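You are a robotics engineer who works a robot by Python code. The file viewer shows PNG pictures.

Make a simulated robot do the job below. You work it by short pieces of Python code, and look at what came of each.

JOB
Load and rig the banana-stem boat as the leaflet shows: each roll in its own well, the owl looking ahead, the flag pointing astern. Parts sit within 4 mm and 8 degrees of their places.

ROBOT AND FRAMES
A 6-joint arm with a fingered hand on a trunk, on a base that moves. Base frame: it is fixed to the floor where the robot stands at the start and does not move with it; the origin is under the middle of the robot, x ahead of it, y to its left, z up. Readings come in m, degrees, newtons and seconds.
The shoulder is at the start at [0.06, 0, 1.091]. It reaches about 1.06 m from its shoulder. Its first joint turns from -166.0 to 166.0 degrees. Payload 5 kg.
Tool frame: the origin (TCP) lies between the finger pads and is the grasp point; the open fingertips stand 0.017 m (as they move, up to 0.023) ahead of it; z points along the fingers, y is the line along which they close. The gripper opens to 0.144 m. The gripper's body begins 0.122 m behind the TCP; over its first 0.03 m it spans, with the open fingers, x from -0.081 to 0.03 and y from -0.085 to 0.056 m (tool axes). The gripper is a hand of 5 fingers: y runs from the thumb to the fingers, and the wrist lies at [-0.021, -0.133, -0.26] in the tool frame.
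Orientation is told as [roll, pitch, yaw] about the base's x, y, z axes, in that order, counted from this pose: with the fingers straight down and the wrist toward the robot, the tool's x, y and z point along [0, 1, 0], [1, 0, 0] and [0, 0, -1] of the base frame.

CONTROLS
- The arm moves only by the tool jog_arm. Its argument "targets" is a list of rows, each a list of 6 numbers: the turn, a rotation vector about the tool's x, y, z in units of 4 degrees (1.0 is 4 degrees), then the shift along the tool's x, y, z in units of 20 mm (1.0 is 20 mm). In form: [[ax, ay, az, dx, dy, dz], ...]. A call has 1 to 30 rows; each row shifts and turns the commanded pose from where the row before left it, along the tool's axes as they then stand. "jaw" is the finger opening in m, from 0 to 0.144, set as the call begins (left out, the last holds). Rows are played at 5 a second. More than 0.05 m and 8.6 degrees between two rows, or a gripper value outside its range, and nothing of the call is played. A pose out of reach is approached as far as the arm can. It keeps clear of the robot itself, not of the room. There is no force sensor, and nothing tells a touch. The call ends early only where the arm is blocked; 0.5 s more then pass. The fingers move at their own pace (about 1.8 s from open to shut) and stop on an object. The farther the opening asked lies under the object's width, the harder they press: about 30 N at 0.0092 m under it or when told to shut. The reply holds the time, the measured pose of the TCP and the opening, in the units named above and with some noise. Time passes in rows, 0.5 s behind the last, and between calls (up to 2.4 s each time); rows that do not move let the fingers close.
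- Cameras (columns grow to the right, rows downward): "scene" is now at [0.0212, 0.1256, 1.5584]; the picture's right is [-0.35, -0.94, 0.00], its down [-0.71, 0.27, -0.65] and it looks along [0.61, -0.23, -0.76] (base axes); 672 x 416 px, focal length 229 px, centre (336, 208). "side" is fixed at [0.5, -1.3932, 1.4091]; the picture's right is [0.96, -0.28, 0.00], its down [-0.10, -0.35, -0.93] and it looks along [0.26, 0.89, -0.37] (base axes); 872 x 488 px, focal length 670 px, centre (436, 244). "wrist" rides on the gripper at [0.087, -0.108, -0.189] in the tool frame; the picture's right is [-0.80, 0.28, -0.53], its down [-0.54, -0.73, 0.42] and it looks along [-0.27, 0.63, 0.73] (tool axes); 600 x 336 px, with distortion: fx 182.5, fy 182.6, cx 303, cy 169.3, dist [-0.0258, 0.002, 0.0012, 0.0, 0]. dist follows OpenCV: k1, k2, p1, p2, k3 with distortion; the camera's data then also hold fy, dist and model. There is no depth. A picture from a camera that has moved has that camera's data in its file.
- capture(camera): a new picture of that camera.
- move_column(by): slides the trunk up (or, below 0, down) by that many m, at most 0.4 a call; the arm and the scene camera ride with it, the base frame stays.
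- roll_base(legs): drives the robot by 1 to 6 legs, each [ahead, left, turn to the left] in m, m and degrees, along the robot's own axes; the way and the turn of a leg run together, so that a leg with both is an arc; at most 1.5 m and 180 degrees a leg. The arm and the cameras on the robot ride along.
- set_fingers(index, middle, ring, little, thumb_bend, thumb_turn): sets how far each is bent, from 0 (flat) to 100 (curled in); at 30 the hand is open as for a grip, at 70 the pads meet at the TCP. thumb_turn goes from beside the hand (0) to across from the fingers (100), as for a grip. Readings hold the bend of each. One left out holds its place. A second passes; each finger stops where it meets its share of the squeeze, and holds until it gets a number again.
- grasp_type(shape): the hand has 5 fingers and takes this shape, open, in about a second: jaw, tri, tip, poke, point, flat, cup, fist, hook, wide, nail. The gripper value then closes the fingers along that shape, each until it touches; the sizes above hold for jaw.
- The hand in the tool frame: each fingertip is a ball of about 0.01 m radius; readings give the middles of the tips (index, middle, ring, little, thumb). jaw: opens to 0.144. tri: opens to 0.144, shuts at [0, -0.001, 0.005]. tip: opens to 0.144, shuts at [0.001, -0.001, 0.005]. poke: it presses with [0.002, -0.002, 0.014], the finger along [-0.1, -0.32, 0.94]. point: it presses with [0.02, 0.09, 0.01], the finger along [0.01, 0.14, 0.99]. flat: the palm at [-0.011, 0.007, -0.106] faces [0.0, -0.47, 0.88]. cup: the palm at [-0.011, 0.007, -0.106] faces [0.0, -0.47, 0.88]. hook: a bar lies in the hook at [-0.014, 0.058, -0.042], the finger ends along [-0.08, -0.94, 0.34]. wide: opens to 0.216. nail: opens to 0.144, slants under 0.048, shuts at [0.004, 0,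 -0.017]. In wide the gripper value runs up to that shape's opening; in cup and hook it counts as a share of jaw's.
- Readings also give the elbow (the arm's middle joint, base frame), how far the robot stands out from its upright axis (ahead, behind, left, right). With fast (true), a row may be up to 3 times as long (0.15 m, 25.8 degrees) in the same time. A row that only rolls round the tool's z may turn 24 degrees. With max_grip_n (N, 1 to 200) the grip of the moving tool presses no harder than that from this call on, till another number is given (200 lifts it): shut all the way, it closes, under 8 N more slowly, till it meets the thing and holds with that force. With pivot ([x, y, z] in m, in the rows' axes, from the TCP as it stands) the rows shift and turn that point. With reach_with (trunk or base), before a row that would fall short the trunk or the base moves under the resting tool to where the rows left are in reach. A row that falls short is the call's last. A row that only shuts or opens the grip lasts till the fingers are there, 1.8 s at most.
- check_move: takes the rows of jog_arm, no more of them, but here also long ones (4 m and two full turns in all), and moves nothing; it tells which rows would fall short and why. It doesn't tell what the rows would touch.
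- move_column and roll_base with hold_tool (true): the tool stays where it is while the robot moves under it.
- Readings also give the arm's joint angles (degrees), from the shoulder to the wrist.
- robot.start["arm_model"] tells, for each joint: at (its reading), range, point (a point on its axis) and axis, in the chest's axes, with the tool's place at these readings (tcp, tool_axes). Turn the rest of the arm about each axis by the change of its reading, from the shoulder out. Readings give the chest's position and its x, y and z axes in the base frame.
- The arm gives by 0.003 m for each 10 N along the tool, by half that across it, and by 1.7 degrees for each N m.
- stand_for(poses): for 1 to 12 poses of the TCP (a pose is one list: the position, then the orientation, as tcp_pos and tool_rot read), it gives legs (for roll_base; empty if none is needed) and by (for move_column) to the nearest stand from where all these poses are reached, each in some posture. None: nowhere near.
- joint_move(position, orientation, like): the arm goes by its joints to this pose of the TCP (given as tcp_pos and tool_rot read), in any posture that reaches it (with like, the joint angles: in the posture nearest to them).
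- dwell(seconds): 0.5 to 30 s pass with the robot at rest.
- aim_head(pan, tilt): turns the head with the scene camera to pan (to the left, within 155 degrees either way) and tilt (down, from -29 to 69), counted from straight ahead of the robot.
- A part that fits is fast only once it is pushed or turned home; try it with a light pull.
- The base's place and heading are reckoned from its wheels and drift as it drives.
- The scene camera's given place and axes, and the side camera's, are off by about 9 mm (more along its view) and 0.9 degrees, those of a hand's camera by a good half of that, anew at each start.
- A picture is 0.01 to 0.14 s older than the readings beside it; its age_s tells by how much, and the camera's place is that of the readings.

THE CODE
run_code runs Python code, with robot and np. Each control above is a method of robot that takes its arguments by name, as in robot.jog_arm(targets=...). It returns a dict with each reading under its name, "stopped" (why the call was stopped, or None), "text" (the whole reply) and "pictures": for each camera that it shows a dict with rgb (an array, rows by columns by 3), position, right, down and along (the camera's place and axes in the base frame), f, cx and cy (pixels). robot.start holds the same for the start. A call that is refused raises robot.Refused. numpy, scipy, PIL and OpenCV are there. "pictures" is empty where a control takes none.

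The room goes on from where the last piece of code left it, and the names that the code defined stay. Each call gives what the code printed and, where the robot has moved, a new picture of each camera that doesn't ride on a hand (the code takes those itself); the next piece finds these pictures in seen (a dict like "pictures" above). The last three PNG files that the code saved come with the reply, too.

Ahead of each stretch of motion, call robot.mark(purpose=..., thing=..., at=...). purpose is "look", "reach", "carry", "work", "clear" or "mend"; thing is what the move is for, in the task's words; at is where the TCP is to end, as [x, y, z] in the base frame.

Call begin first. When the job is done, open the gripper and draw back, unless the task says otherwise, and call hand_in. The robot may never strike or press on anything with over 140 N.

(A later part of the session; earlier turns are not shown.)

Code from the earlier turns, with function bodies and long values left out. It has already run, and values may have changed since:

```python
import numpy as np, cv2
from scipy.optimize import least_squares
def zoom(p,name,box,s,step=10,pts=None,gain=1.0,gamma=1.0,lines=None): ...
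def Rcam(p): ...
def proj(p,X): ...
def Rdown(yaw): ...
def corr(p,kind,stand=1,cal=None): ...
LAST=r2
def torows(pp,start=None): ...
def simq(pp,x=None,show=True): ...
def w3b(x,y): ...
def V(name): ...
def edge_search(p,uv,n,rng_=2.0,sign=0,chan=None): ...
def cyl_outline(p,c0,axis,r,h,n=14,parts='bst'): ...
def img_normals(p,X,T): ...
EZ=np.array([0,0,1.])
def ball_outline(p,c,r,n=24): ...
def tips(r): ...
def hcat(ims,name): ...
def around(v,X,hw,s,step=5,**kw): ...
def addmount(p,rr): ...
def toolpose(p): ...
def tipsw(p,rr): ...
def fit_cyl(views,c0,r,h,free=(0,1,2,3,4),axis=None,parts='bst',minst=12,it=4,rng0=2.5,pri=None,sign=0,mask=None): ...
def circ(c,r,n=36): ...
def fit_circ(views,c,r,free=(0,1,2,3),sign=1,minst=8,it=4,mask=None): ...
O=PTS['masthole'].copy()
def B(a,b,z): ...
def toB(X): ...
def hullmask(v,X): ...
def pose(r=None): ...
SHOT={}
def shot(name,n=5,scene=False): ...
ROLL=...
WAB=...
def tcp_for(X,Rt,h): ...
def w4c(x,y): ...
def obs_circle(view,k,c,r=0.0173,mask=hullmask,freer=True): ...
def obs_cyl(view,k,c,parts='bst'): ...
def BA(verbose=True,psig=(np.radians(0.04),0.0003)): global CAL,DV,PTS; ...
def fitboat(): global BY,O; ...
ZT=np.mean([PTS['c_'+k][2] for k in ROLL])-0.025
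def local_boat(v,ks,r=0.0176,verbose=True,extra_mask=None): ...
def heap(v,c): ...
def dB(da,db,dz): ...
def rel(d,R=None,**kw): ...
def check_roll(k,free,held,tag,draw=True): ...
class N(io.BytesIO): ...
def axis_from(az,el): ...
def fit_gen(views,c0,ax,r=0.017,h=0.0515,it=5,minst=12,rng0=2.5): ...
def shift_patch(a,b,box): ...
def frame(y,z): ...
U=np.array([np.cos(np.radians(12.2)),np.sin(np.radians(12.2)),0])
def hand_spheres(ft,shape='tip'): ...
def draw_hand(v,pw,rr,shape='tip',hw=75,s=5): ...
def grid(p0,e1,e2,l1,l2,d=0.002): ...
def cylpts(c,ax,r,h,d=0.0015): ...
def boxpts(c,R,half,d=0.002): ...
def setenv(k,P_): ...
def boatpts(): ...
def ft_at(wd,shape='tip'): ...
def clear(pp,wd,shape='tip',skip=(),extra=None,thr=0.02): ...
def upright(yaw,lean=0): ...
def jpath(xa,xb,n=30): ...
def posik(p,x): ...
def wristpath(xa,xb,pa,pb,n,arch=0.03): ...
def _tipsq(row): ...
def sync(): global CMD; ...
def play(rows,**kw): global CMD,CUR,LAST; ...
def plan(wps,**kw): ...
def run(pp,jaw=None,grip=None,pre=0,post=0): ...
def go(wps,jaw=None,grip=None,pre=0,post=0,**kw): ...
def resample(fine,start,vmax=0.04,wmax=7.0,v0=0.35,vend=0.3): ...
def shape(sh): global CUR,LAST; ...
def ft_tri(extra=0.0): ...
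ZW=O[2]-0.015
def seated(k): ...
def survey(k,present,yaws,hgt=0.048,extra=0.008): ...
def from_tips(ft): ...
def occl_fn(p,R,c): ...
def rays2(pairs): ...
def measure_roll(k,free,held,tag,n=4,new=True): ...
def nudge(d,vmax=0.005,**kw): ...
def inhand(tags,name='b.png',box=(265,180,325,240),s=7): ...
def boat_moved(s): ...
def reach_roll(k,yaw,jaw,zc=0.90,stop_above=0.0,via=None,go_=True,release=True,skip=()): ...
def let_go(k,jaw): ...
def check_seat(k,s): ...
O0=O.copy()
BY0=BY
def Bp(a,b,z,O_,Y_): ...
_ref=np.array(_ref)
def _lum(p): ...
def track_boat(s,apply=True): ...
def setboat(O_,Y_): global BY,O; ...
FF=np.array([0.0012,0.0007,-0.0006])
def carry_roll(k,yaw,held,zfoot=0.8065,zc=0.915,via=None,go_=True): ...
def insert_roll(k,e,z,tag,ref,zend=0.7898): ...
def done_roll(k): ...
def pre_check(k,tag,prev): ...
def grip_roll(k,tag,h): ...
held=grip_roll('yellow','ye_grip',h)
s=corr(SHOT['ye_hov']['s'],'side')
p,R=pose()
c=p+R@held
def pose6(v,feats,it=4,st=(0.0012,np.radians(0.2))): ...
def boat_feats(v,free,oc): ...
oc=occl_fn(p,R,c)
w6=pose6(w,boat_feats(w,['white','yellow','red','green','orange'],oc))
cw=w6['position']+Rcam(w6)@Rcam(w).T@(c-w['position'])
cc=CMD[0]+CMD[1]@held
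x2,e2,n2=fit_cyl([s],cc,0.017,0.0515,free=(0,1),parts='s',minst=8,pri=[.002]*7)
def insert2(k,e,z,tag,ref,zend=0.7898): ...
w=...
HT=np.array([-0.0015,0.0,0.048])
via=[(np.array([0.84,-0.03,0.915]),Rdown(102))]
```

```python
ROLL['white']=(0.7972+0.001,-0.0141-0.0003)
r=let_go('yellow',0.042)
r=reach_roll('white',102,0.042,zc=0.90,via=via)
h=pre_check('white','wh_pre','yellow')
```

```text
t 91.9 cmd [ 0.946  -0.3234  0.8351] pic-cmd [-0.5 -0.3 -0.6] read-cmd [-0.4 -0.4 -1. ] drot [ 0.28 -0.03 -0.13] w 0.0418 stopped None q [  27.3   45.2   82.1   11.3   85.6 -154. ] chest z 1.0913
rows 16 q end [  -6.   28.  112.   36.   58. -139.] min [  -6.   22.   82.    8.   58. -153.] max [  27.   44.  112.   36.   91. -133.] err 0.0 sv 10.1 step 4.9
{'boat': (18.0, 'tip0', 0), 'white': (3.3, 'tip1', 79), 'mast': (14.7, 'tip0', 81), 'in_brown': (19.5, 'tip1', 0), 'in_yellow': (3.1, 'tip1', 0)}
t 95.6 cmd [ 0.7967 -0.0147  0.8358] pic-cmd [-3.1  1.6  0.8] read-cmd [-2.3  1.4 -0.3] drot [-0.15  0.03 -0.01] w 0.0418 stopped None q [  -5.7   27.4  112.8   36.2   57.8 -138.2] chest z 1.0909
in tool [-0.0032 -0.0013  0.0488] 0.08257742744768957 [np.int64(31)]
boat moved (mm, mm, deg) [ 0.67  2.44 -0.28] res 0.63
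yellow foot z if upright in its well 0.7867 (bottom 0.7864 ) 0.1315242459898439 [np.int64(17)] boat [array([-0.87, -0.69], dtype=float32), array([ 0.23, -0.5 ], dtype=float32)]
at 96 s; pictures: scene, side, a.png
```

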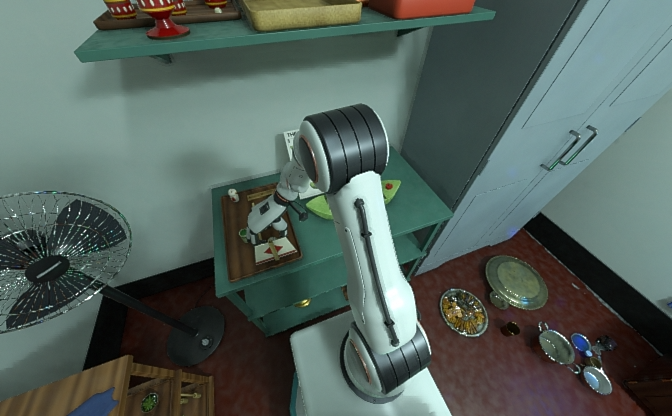

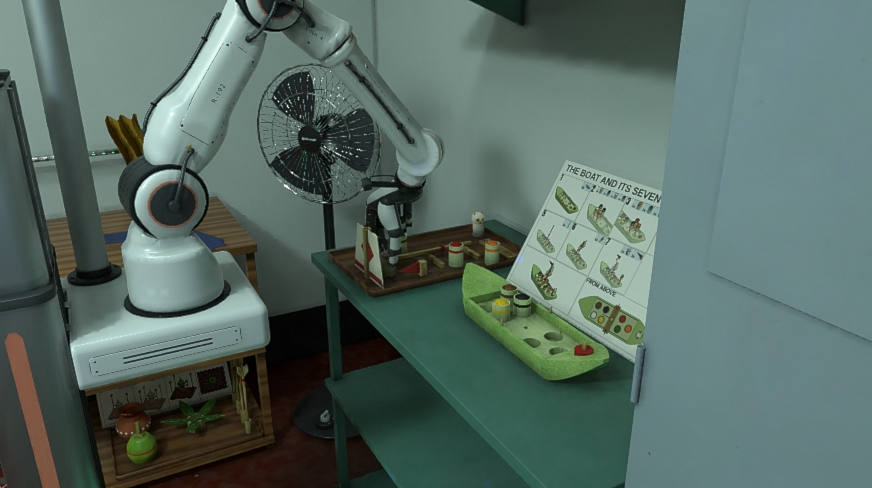

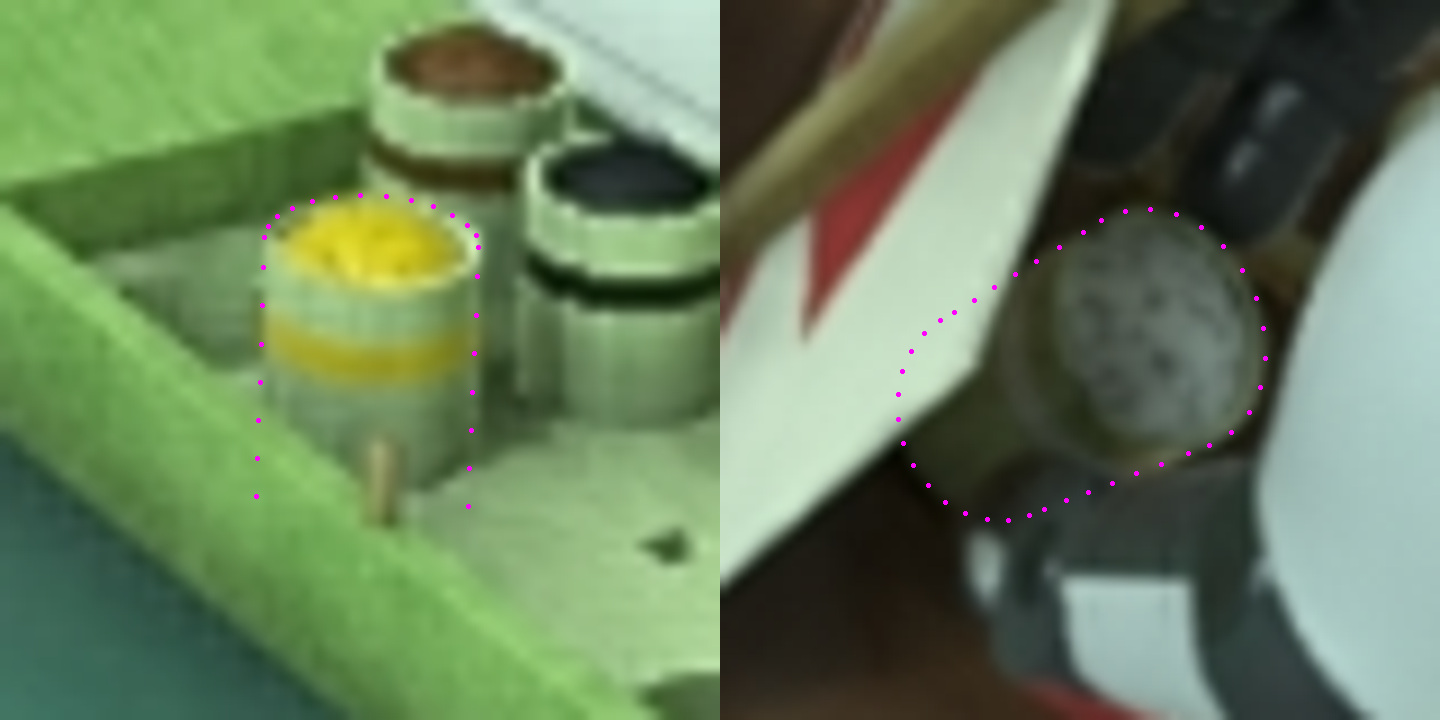

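```python
held=grip_roll('white','wh_grip',np.array([-0.003,-0.0006,0.048]))
ft=np.array(LAST['fingertips']);hh=np.r_[from_tips(ft)[:2]+[-0.0004,-0.0006],0.048]
for yaw in (60,63,66,69,72,135,140):
    Rt=Rdown(yaw);pt=B(*WAB['white'],0.7915)-Rt@hh;f2=ft.copy();f2[[0,1],1]=0.0272;f2[4,1]=-0.0285
    print(yaw,clear([(pt,Rt)],ft,'tri',skip=('white',),thr=0.01),clear([(pt,Rt)],f2,'tri',skip=('white',),thr=0.01))
```

```text
t 97.5 cmd [ 0.7983 -0.015   0.8358] pic-cmd [-2.9  0.5 -1. ] read-cmd [-1.   0.9  0. ] drot [-0.16 -0.06  0.02] w 0.0249 stopped None q [  -5.5   27.7  112.4   36.1   57.9 -138.4] chest z 1.0909
tips centre [-0.0016 -0.0007  0.0256] held [-0.0009  0.0001  0.0477] tilt deg (tool) [ 0.  -1.6  0. ] 0.08550730305699428 [np.int64(25)] [[ 0.0131  0.0203  0.0066]
 [-0.0135  0.022   0.0052]
 [-0.0006 -0.0268  0.0034]]
60 {'boat': (3.5, 'tip0', 0), 'in_brown': (1.5, 'tip1', 0), 'in_yellow': (8.5, 'thumb', 0)} {'boat': (1.8, 'tip0', 0), 'in_brown': (0.3, 'tip1', 0), 'in_yellow': (7.9, 'thumb', 0)}
63 {'boat': (3.4, 'tip0', 0), 'in_brown': (2.6, 'tip1', 0), 'in_yellow': (7.2, 'thumb', 0)} {'boat': (1.7, 'tip0', 0), 'in_brown': (1.7, 'tip1', 0), 'in_yellow': (6.6, 'thumb', 0)}
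66 {'boat': (3.4, 'tip0', 0), 'in_brown': (3.6, 'tip1', 0), 'in_yellow': (6.0, 'thumb', 0)} {'boat': (1.6, 'tip0', 0), 'in_brown': (3.2, 'tip1', 0), 'in_yellow': (5.2, 'thumb', 0)}
69 {'boat': (3.4, 'tip0', 0), 'in_brown': (4.7, 'tip1', 0), 'in_yellow': (4.8, 'thumb', 0)} {'boat': (1.6, 'tip0', 0), 'in_brown': (4.7, 'tip1', 0), 'in_yellow': (3.9, 'thumb', 0)}
72 {'boat': (3.5, 'tip0', 0), 'in_brown': (5.9, 'tip1', 0), 'in_yellow': (3.7, 'thumb', 0)} {'boat': (1.6, 'tip0', 0), 'in_brown': (6.2, 'tip1', 0), 'in_yellow': (2.7, 'thumb', 0)}
135 {'boat': (3.9, 'tip0', 0), 'in_yellow': (3.5, 'thumb', 0)} {'boat': (3.6, 'tip1', 0), 'in_yellow': (2.7, 'thumb', 0)}
140 {'boat': (3.8, 'tip0', 0), 'in_yellow': (5.5, 'thumb', 0)} {'boat': (3.7, 'tip0', 0), 'in_yellow': (4.9, 'thumb', 0)}
at 97 s; pictures: scene, side, a.png
```

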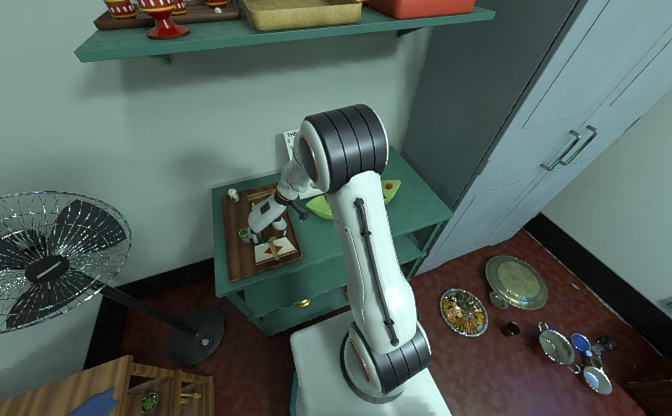

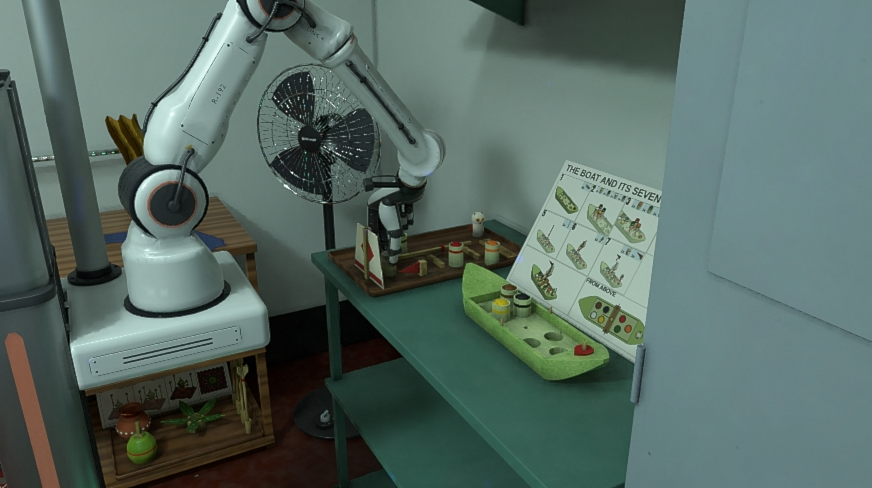

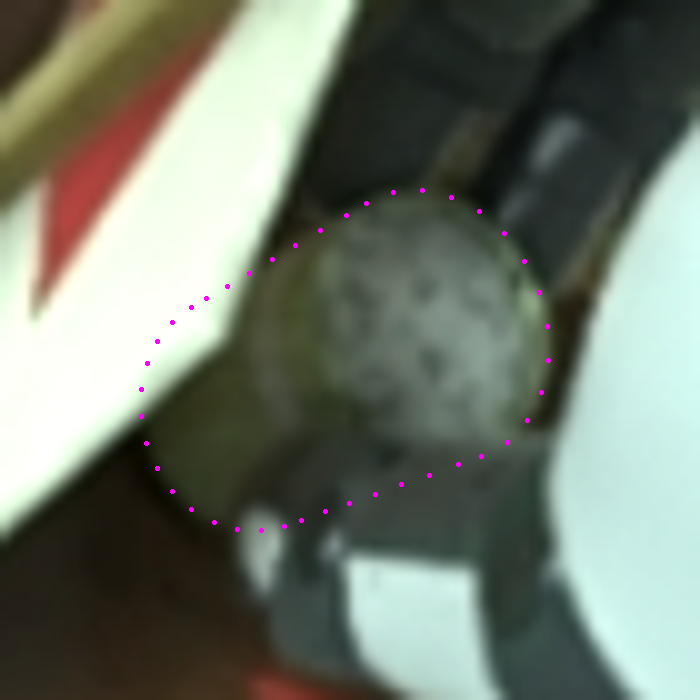

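```python
held=np.array([-0.0016,-0.0008,0.0478])
def carry_roll(k,yaw,held,zfoot=0.8065,zc=0.915,via=None,go_=True,first=(0,0,0)):
    Rt=Rdown(yaw);tg=B(*WAB[k],zfoot)+dB(*FF)-Rt@held;p,R=CMD
    wps=[(np.r_[p[:2],zc]+first,R)]+(via or [])+[(np.r_[tg[:2],zc],Rt),(tg,Rt)]
    pp=plan(wps,blend=0.022,v0=0.25,vend=0.1);simq(pp);fine=plan(wps,blend=0.022,vmax=0.006,wmax=2)
    ex={'roll%d'%i:(*(held+[0.012*np.cos(a),0.012*np.sin(a),-0.005]),0.0055) for i,a in enumerate(np.arange(0,6.2,0.52))}
    c=clear(fine[3:],np.array(LAST['fingertips']),'tri',skip=(k,),extra=ex);print(c)
    assert all(v[0]>1.5 for v in c.values())
    if go_:
        robot.mark(purpose="carry",thing=k+" roll to its well",at=(B(*WAB[k],ZW+0.004)-Rt@held).round(3).tolist())
        return run(pp)
def measure2(k,free,held,tag,new=True):
    if new: w,s=shot(tag,n=4)
    else: w,s=corr(SHOT[tag]['w'],'wrist'),corr(SHOT[tag]['s'],'side')
    p,R=pose();c=p+R@held;oc=occl_fn(p,R,c);ab=np.r_[WAB[k],0];cc=CMD[0]+CMD[1]@held
    w6=pose6(w,boat_feats(w,free,oc));cw=w6['position']+Rcam(w6)@Rcam(w).T@(c-w['position'])
    x,e,n1=fit_cyl([w6],cw,0.017,0.0515,free=(0,1),parts='b',sign=-1,minst=20,rng0=1.5)
    x2,e2,n2=fit_cyl([s],cc,0.017,0.0515,free=(0,1),parts='s',minst=8,pri=[.002]*7)
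    dv=toB(cc)[:2]-toB(s['position'])[:2];dv/=np.linalg.norm(dv);lat=np.array([dv[1],-dv[0]])
    f=lambda X:((toB(X)-ab)*1000).round(2)
    print('cmd',f(cc),'| wrist model',f(cw),'lat',(f(cw)[:2]@lat).round(2),'| edge',f(x[:3]),'lat',(f(x[:3])[:2]@lat).round(2),n1,'| side lat',(f(x2[:3])[:2]@lat).round(2),n2,'latdir',lat)
    ol=lambda v,c_:list(proj(v,cyl_outline(v,c_,EZ,0.017,0.0515)[0]))+list(proj(v,circ(B(*WAB[k],O[2]),0.0176,24)[0]))
    hcat([around(w6,cw+[0,0,.015],30,12.5,pts=ol(w6,cw),step=0,gamma=0.7),around(s,cw+[0,0,.015],25,15,pts=ol(s,cw),step=0,gamma=0.7)],'a.png')
    return (toB(cw)-ab),(toB(x[:3])-ab),(toB(x2[:3])-ab)[:2]@lat,lat
r=carry_roll('white',68,held,zfoot=0.807,first=U*0.012);print(np.array(r['fingertips'])[[0,1,4]])
m=measure2('white',['white','red','green','orange'],held,'wh_hov')
```

```text
rows 14 q end [  24.   33.  101.   33.   61. -130.] min [  -5.   21.  100.   28.   60. -137.] max [  24.   33.  112.   34.   67. -127.] err 0.1 sv 10.8 step 4.4
{'boat': (5.4, 'roll7', 70), 'in_brown': (6.5, 'tip1', 70), 'in_yellow': (7.6, 'thumb', 70)}
t 100.8 cmd [ 0.9398 -0.272   0.8542] pic-cmd [ 0.5  0.1 -1. ] read-cmd [ 1.5  0.9 -1.6] drot [-0.11 -0.01  0.15] w 0.0239 stopped None q [  24.    32.6  100.8   32.8   60.3 -130.2] chest z 1.0904
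[[ 0.0131  0.0203  0.0066]
 [-0.0131  0.0228  0.0067]
 [-0.0006 -0.0268  0.0034]]
  pose6 [ 1.8  0.4 -1.   0.1 -0.7  0.4] 28 0.07
cmd [  1.2   0.7 806.4] | wrist model [  0.12   1.71 805.67] lat 1.52 | edge [ -0.36   1.05 805.67] lat 0.7 [np.int64(14)] | side lat 1.68 [np.int64(18)] latdir [0.5272 0.8497]
at 101 s; pictures: scene, side, a.png
```

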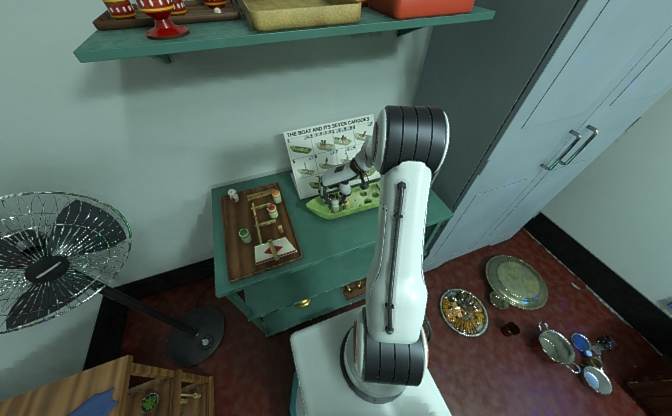

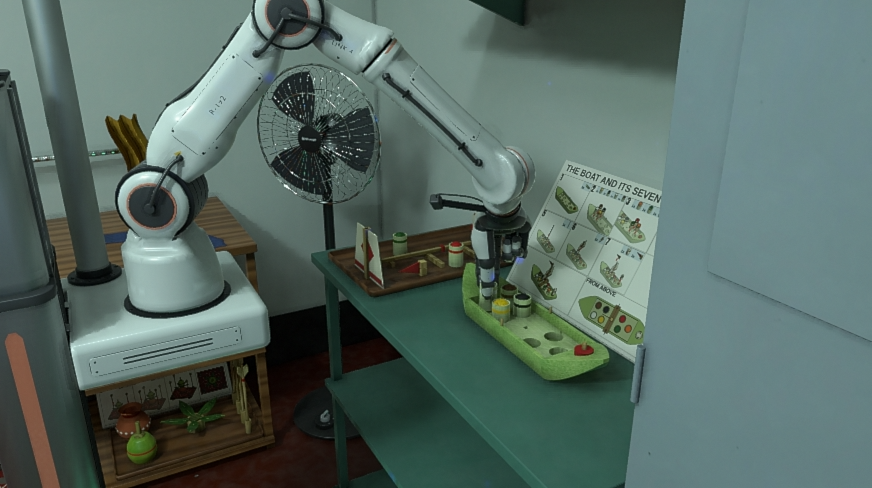

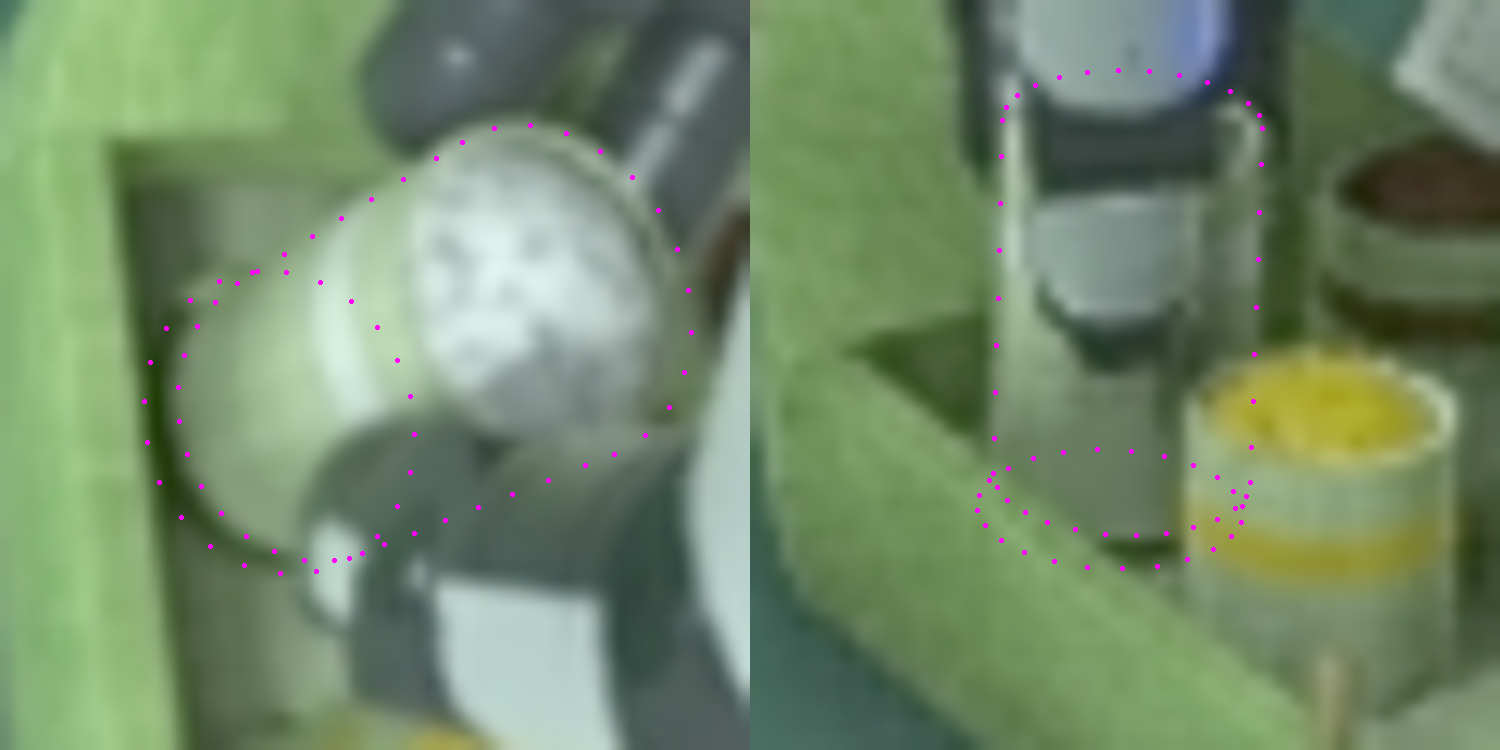

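```python
ok=insert2('white',np.array([-0.0002,0.00115]),0.8057,'wh_in','wh_hov',zend=0.7925)
```

```text
t 101.9 cmd [ 0.9387 -0.2724  0.8467] pic-cmd [-0.3 -1.4 -1.7] read-cmd [ 0.   0.8 -1.7] drot [-0.16 -0.02  0.18] w 0.0239 stopped None q [  24.1   33.   101.3   33.6   59.5 -130.9] chest z 1.0904
in-hand shift px (array([-0.01, -0.04], dtype=float32), 0.998) [[0. 0. 0.]
 [0. 0. 0.]
 [0. 0. 0.]]
True lag 0.0016781451331490116
t 103.4 cmd [ 0.9387 -0.2724  0.841 ] pic-cmd [-1.5  1.6 -0.5] read-cmd [ 0.   1.5 -0.6] drot [-0.17 -0.04  0.21] w 0.0239 stopped None q [  24.    33.5  101.5   34.2   59.  -131.4] chest z 1.0904
in-hand shift px (array([ 0.02, -0.03], dtype=float32), 0.992)
at 103 s; pictures: scene, side, b.png, a.png
```

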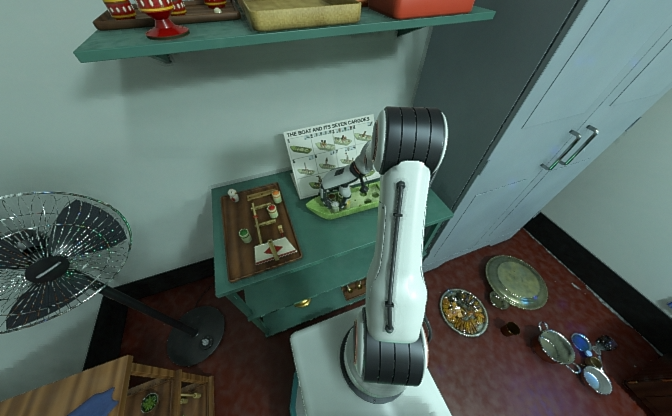

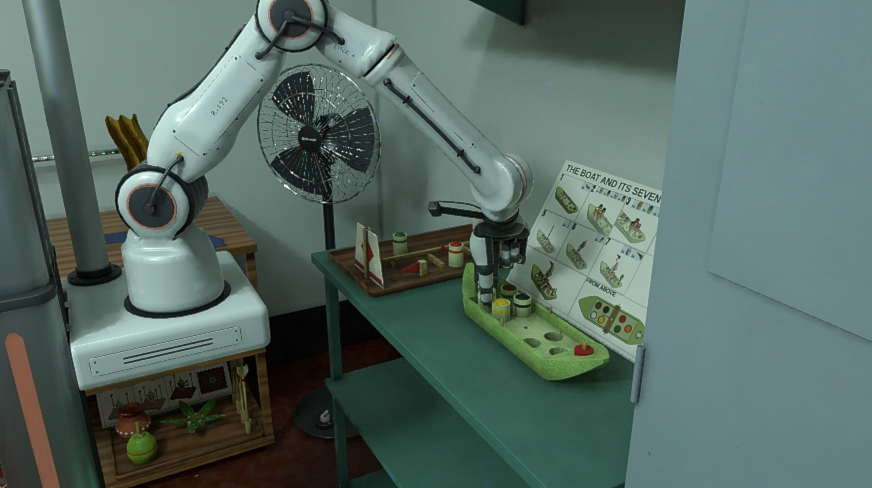

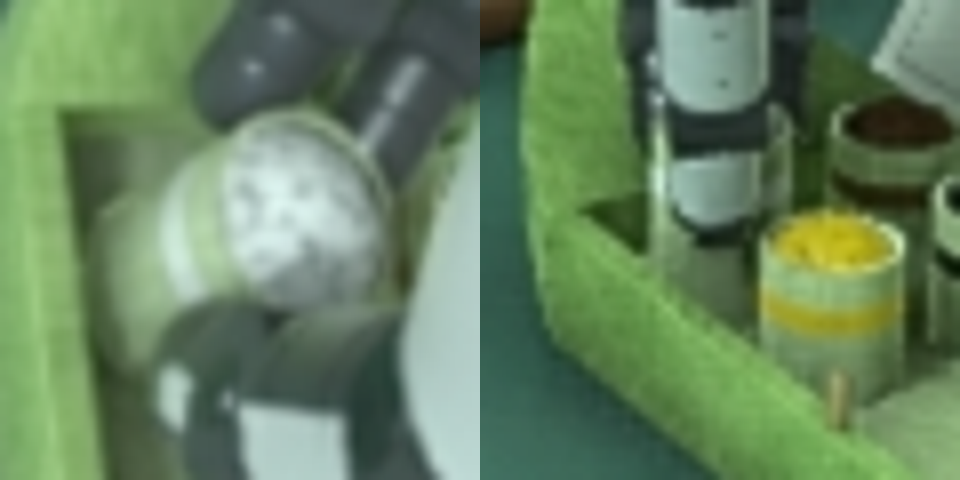

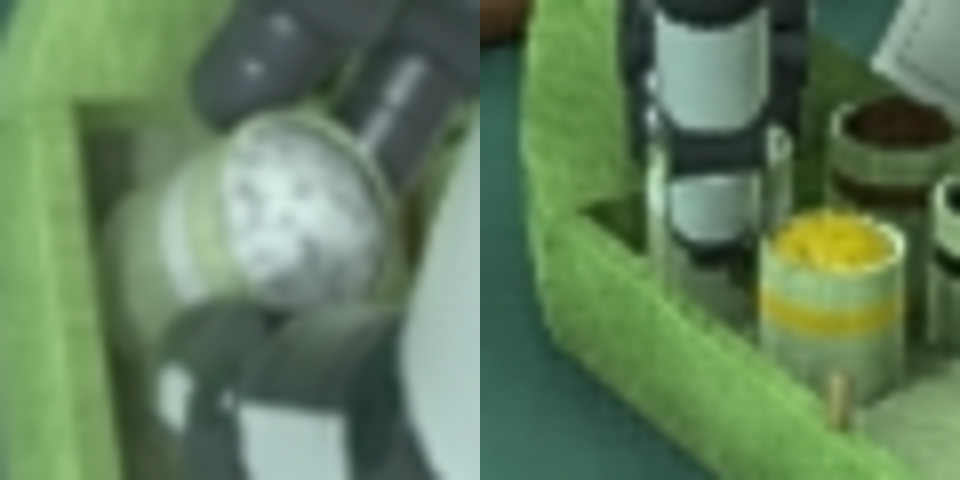

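```python
done_roll('white')
robot.mark(purpose="clear",thing="white roll in its well",at=(CMD[0]+EZ*0.035).round(3).tolist())
p,R=CMD;r=go([(p+EZ*0.033,R)],jaw=0.034,pre=2,vmax=0.02,v0=0.3,vend=0.8);print(np.array(r['fingertips'])[[0,1,4]])
ROLL['red']=(0.9617+0.0015,-0.0072);ROLL['orange']=(1.0463+0.002,-0.0224-0.0005);ROLL['green']=(0.8515+0.0012,0.095)
r=reach_roll('red',55,0.042,zc=0.90)
h=pre_check('red','rd_pre','white')
```

```text
t 105.7 cmd [ 0.9387 -0.2724  0.874 ] pic-cmd [0.6 0.4 0.1] read-cmd [ 0.3  0.5 -0.9] drot [-0.16 -0.12  0.23] w 0.0332 stopped None q [  24.1   30.4  100.9   31.1   62.  -128.8] chest z 1.0903
[[ 0.0136  0.0274  0.0058]
 [-0.0121  0.0266  0.0057]
 [-0.0004 -0.0291  0.0039]]
rows 12 q end [ -5.  35. 100.  51.  30. -96.] min [  -5.   26.  100.   30.   30. -128.] max [ 24.  35. 104.  51.  63. -87.] err 0.0 sv 5.7 step 7.3
{'red': (4.1, 'tip0', 57)}
t 108.7 cmd [ 0.962  -0.0063  0.8358] pic-cmd [-1.   0.8 -0.4] read-cmd [ 0.3  3.5 -0.9] drot [0.09 0.07 0.22] w 0.041 stopped None q [ -5.   34.7 100.4  50.8  30.3 -95.9] chest z 1.0911
in tool [-0.0022 -0.001   0.0476] 0.1000597787555387 [np.int64(38)]
boat moved (mm, mm, deg) [ 0.66  2.4  -0.27] res 0.74
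white foot z if upright in its well 0.7848 (bottom 0.7864 ) 0.2670225535819404 [np.int64(19)] boat [array([-0.86, -0.71], dtype=float32), array([ 0.18, -0.57], dtype=float32)]
at 109 s; pictures: scene, side, a.png
```

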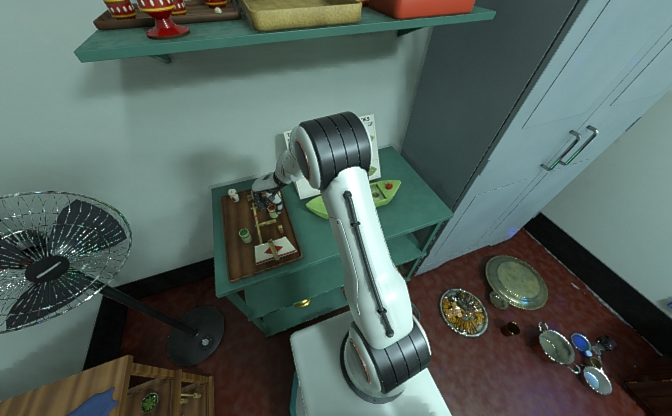

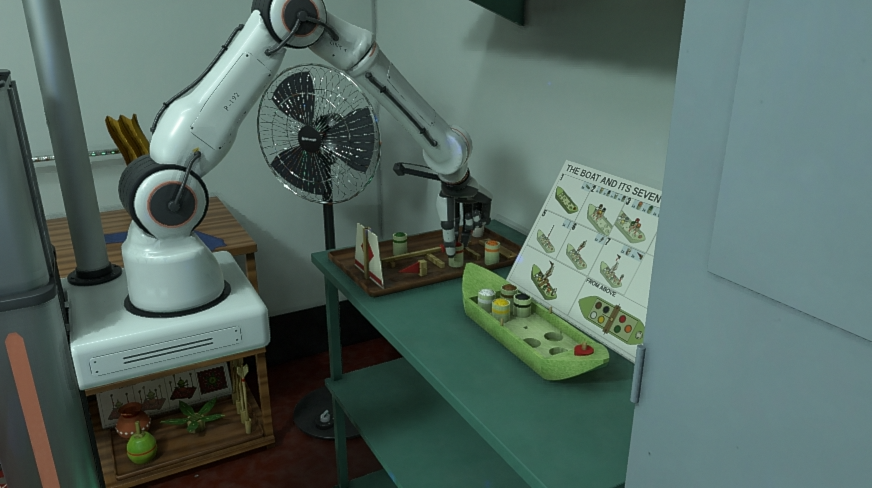

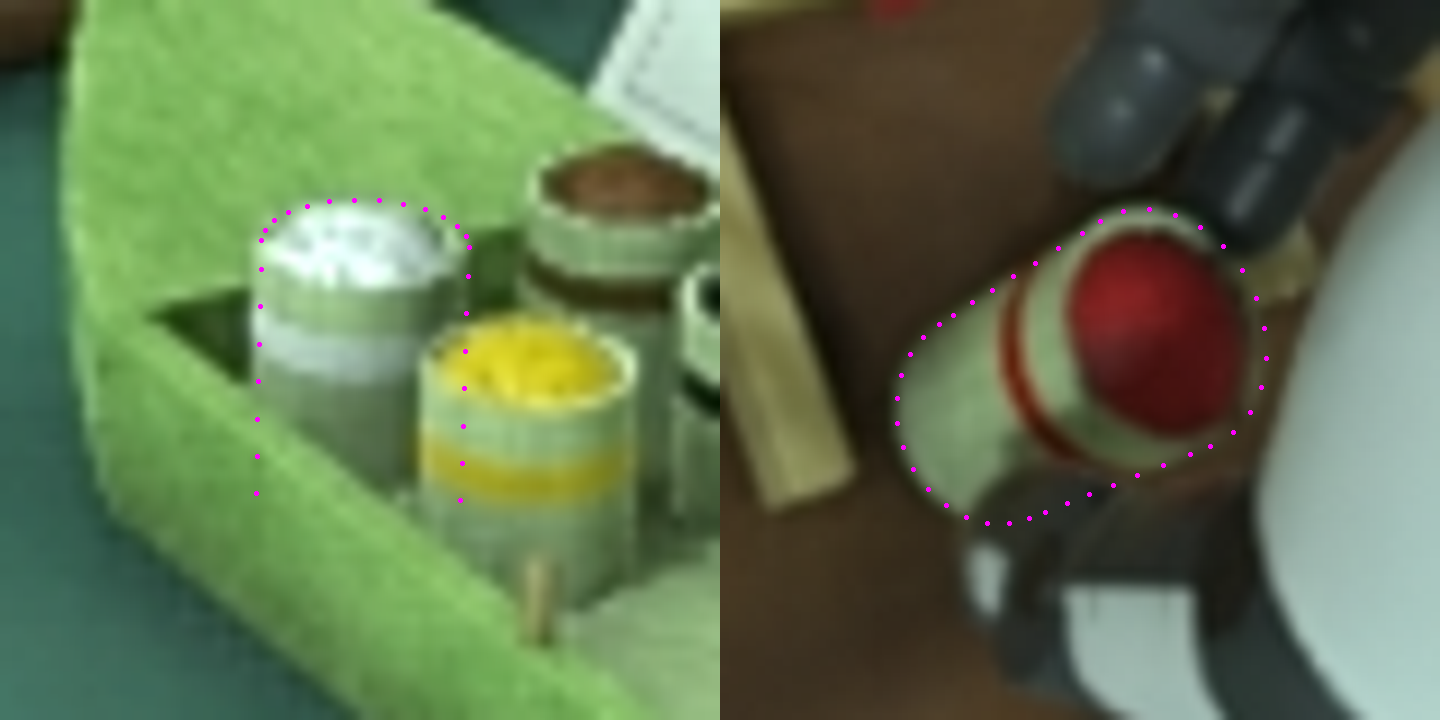

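```python
held=grip_roll('red','rd_grip',HT)
assert np.abs(held-HT).max()<0.003
FF=np.array([0.0012,0.0003,-0.0002])
r=carry_roll('red',45,held,zfoot=0.8065,zc=0.915);print(np.array(r['fingertips'])[[0,1,4]])
m=measure2('red',['red','green','orange'],held,'rd_hov')
e,z=measure_roll('red',['red','green','orange'],held,'rd_hov',new=False)
```

```text
t 109.8 cmd [ 0.962  -0.0063  0.8358] pic-cmd [-1.   0.8 -0.3] read-cmd [ 0.3  3.5 -0.9] drot [0.11 0.07 0.21] w 0.0269 stopped None q [ -5.   34.7 100.4  50.8  30.3 -96. ] chest z 1.0911
tips centre [-0.0033  0.001   0.0254] held [-0.0022 -0.0005  0.0476] tilt deg (tool) [0.4 0.9 0. ] 0.08409742803406545 [np.int64(38)] [[ 0.0124  0.021   0.0059]
 [-0.0122  0.0248  0.0062]
 [-0.0004 -0.0247  0.0042]]
rows 17 q end [  35.   41.   87.   33.   56. -115.] min [  -5.   26.   86.   29.   31. -115.] max [ 35.  41. 102.  48.  60. -85.] err 0.1 sv 5.9 step 5.2
{'boat': (5.4, 'roll6', 90)}
t 113.6 cmd [ 1.0165 -0.4134  0.8539] pic-cmd [-1.1 -0.4 -0.7] read-cmd [-0.3  0.1 -0.9] drot [0.15 0.12 0.06] w 0.0253 stopped None q [  34.5   40.8   86.6   33.2   56.7 -114.9] chest z 1.0905
[[ 0.0124  0.0204  0.0063]
 [-0.012   0.0228  0.0052]
 [-0.0004 -0.0247  0.0042]]
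  pose6 [ 3.4  1.2 -0.3  0.5 -1.6 -0. ] 89 0.09
cmd [  1.2   0.3 806.3] | wrist model [ -0.52   0.54 806.96] lat 0.1 | edge [  0.25   0.83 806.96] lat 0.81 [np.int64(14)] | side lat 1.08 [np.int64(13)] latdir [0.6186 0.7857]
  boat shift mm [ 1.57 -1.95] n 92 res 0.11
cmd [1.2 0.3] 0.8063 | wrist model [-0.33  1.04] 0.8056 edge [0.44 1.35] [np.int64(14)] | side [0.73 0.96] [np.int64(26)] | JOINT [0.17 1.06] z 0.806
at 114 s; pictures: scene, side, a.png
```

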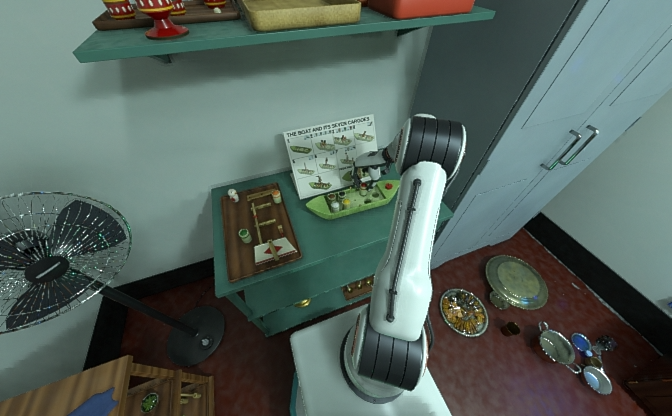

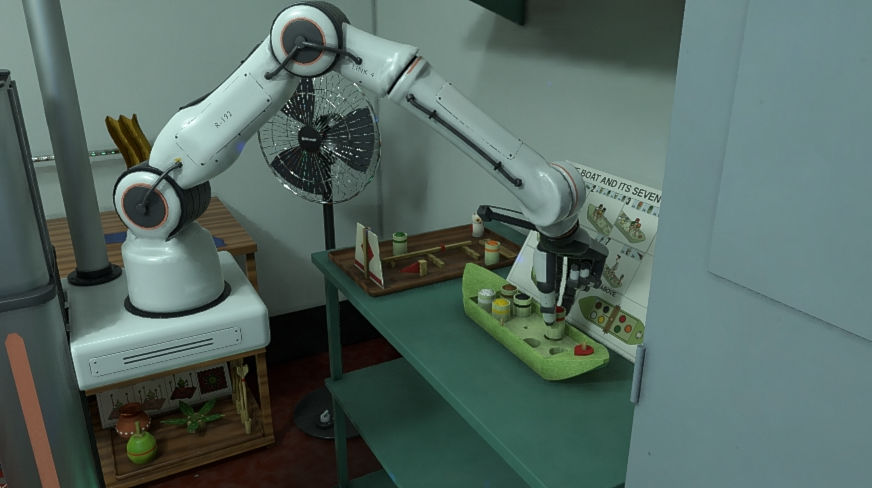

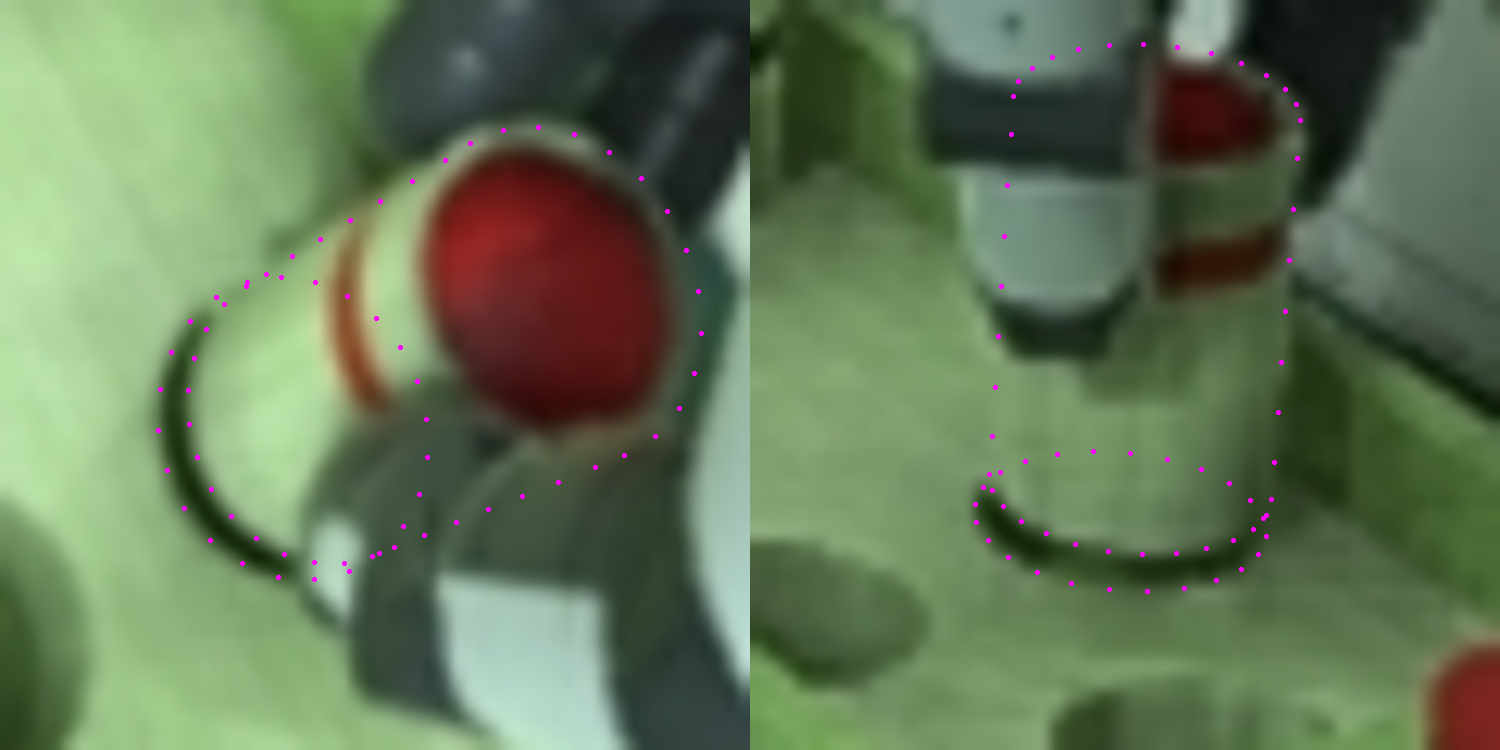

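```python
ok=insert_roll('red',np.array([0.00025,0.001]),0.8062,'rd_in','rd_hov',zend=0.7925);print(ok)
if ok:
    done_roll('red')
    reach_roll('orange',55,0.042,zc=0.90,go_=False)
    r=let_go('red',0.042)
    r=reach_roll('orange',55,0.042,zc=0.90)
    h=pre_check('orange','or_pre','red')
```

```text
t 114.9 cmd [ 1.0154 -0.4133  0.8402] pic-cmd [-1.1  0.3 -1. ] read-cmd [ 0.2  0.1 -0.5] drot [0.2  0.06 0.19] w 0.0253 stopped None q [  34.6   42.    86.9   34.5   55.5 -116.1] chest z 1.0904
in-hand shift px (array([0.01, 0.01], dtype=float32), 0.994) [[0. 0. 0.]
 [0. 0. 0.]
 [0. 0. 0.]]
True
rows 16 q end [ -1.  45.  82.  38.  38. -88.] min [  -1.   34.   81.   30.   38. -115.] max [ 35.  45.  91.  38.  59. -83.] err 0.0 sv 7.0 step 3.8
{'leaflet': (9.6, 'pip3', 61), 'orange': (3.9, 'tip0', 84), 'in_red': (6.9, 'tip0', 0)}
t 116.4 cmd [ 1.0154 -0.4133  0.8402] pic-cmd [ 0.3  0.3 -0.7] read-cmd [-0.   0.3  0.6] drot [ 0.16 -0.    0.1 ] w 0.0406 stopped None q [  34.5   42.    86.9   34.6   55.5 -116.1] chest z 1.0905
rows 16 q end [ -1.  45.  82.  38.  38. -88.] min [  -1.   34.   81.   30.   38. -115.] max [ 35.  45.  91.  38.  59. -83.] err 0.0 sv 7.0 step 3.8
{'leaflet': (9.6, 'pip3', 61), 'orange': (3.9, 'tip0', 84), 'in_red': (6.9, 'tip0', 0)}
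t 120.4 cmd [ 1.0471 -0.022   0.8358] pic-cmd [-1.5  0.2  0.4] read-cmd [-1.4 -0.1 -0.6] drot [ 0.12  0.03 -0.19] w 0.0406 stopped None q [ -1.4  44.8  82.5  38.1  38.2 -88.4] chest z 1.0911
in tool [-0.0015 -0.0003  0.0484] 0.13318841378124746 [np.int64(45)]
boat moved (mm, mm, deg) [ 0.66  2.21 -0.26] res 0.97
red foot z if upright in its well 0.7843 (bottom 0.7864 ) 0.24292502633552254 [np.int64(17)] boat [array([-0.88, -0.68], dtype=float32), array([ 0.14, -0.64], dtype=float32)]
at 120 s; pictures: scene, side, b.png, a.png
```

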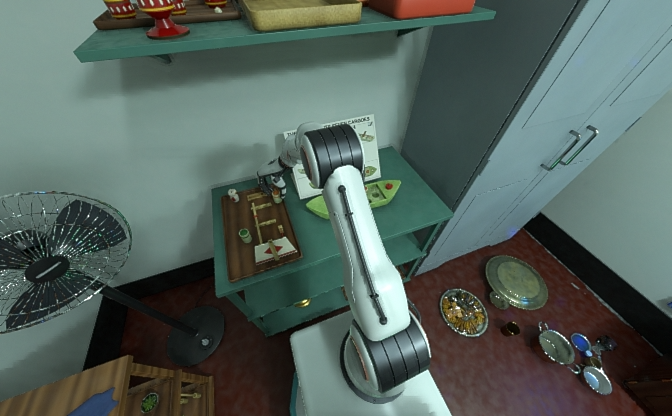

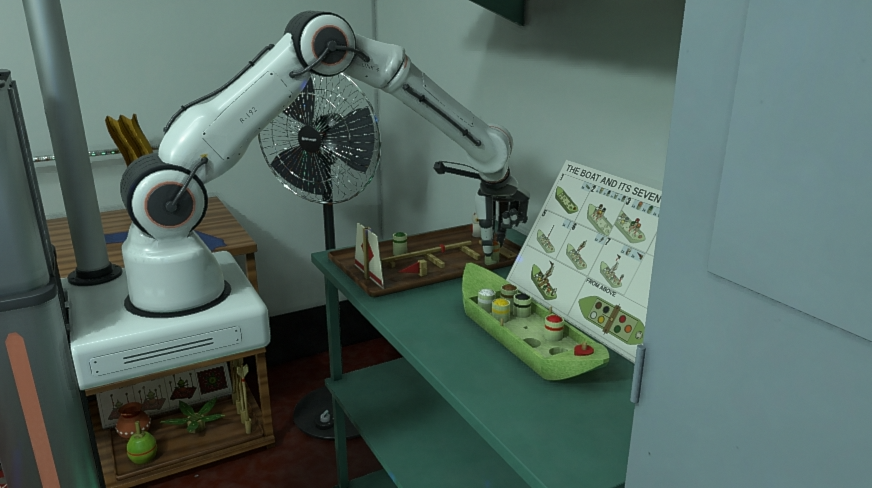

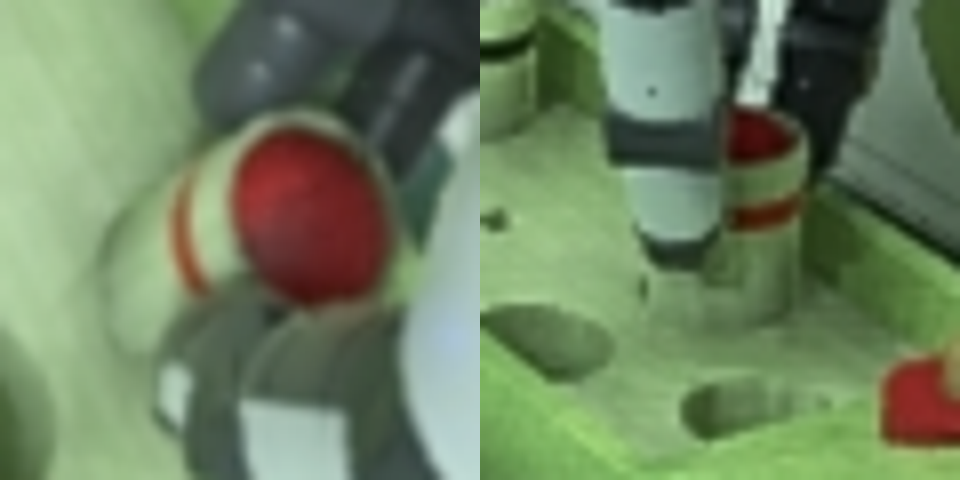

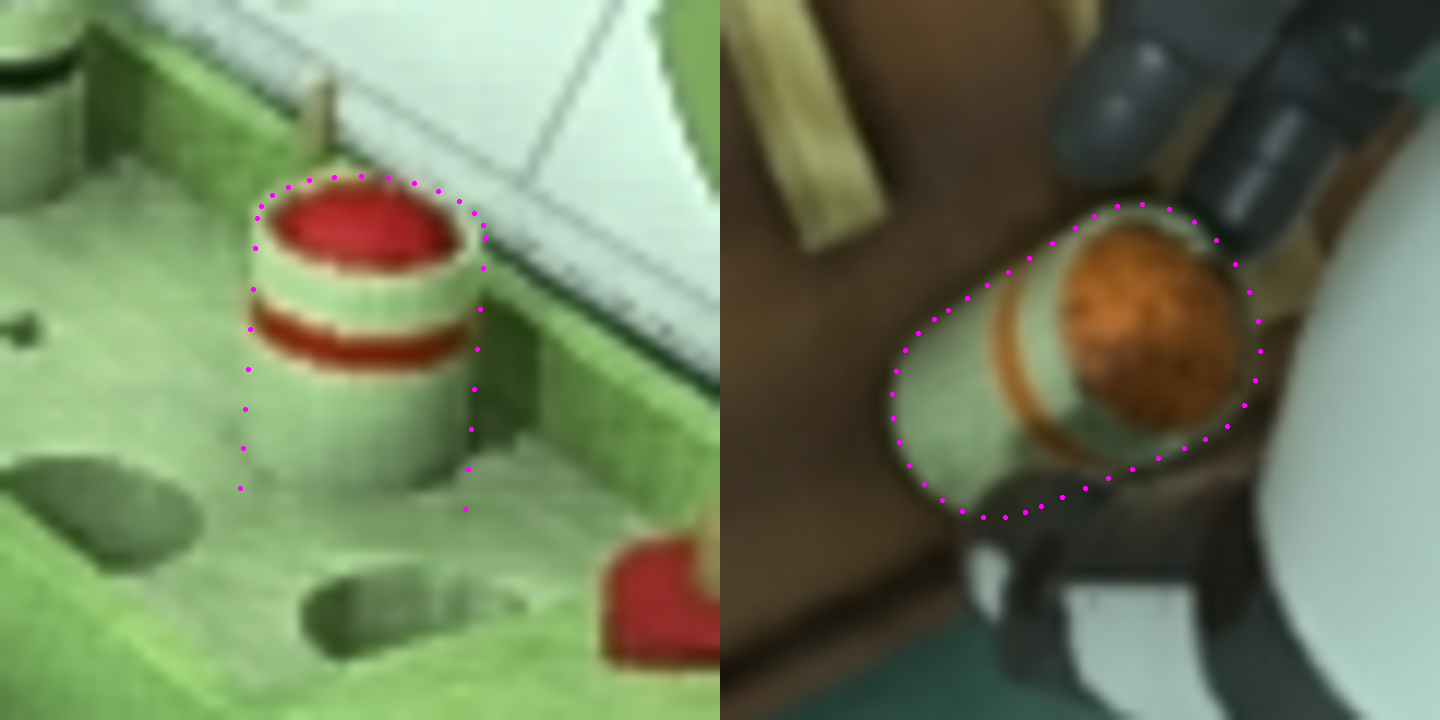

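```python
keep=(np.abs(_ref[:,0])>0.15)|(_ref[:,1]<-0.056);_ref=_ref[keep&~((_ref[:,0]<-0.13)&(_ref[:,1]>-0.0)&(_ref[:,0]>-0.19))&~((_ref[:,0]>0.1)&(_ref[:,0]<0.19)&(_ref[:,1]>-0.03))]
track_boat(corr(SHOT['bk_pre']['s'],'side'),apply=False);track_boat(corr(SHOT['or_pre']['s'],'side'),apply=False)
setboat(O0+[0.00066,0.00248,0],BY0-0.27)
held=grip_roll('orange','or_grip',HT)
assert np.abs(held-HT).max()<0.003
print(survey('orange',['red'],[0,10,20,30,40],extra=0.014) if False else '')
FF=np.array([0.0011,-0.0002,-0.0002])
r=carry_roll('orange',18,held,zfoot=0.8065,zc=0.915,first=-U*0.01,via=[(np.array([0.995,-0.16,0.92]),Rdown(42))]);print(np.array(r['fingertips'])[[0,1,4]])
e,z=measure_roll('orange',['green','orange'],held,'or_hov')
m=measure2('orange',['green','orange'],held,'or_hov',new=False)
```

```text
boat moved (mm, mm, deg) [ 0.68  2.45 -0.26] res 0.36
boat moved (mm, mm, deg) [ 0.69  2.39 -0.26] res 0.43
t 121.5 cmd [ 1.0471 -0.022   0.8358] pic-cmd [-1.5  0.2  0.3] read-cmd [-1.4 -0.2 -0.7] drot [ 0.12  0.03 -0.19] w 0.0252 stopped None q [ -1.4  44.8  82.5  38.1  38.2 -88.4] chest z 1.0911
tips centre [-0.0021  0.0002  0.0255] held [-0.0018 -0.0006  0.0479] tilt deg (tool) [0.9 0.2 0. ] 0.06458026538692879 [np.int64(37)] [[ 0.0131  0.0207  0.0059]
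 [-0.0114  0.024   0.007 ]
 [-0.0004 -0.0258  0.0035]]

rows 18 q end [ 37.  34.  98.  45.  36. -97.] min [ -1.  24.  83.  31.  36. -97.] max [ 37.  43. 104.  45.  44. -83.] err 0.1 sv 6.8 step 5.6
{'boat': (5.5, 'roll8', 96), 'tray': (11.4, 'roll7', 0), 'in_red': (10.0, 'tip0', 96)}
t 126.3 cmd [ 1.0017 -0.467   0.8542] pic-cmd [-2.4 -0.6 -0.6] read-cmd [0.5 0.5 0.5] drot [-0.03  0.17  0.01] w 0.0243 stopped None q [ 37.2  34.2  97.9  44.8  35.9 -96.4] chest z 1.0909
[[ 0.0115  0.0211  0.0052]
 [-0.0121  0.0228  0.0065]
 [ 0.0002 -0.0238  0.004 ]]
  boat shift mm [ 1.13 -3.48] n 47 res 0.1
cmd [ 1.1 -0.2] 0.8063 | wrist model [0.12 0.66] 0.8057 edge [-0.26  1.13] [np.int64(10)] | side [1.8  0.41] [np.int64(20)] | JOINT [0.25 1.15] z 0.8054
  pose6 [ 4.4  1.6  1.5  0.6 -2.1  0.1] 46 0.06
cmd [  1.1  -0.2 806.3] | wrist model [ -0.06  -0.07 807.24] lat -0.09 | edge [ -0.44   0.36 807.24] lat 0.0 [np.int64(12)] | side lat 1.38 [np.int64(15)] latdir [0.6266 0.7794]
at 126 s; pictures: scene, side, a.png
```

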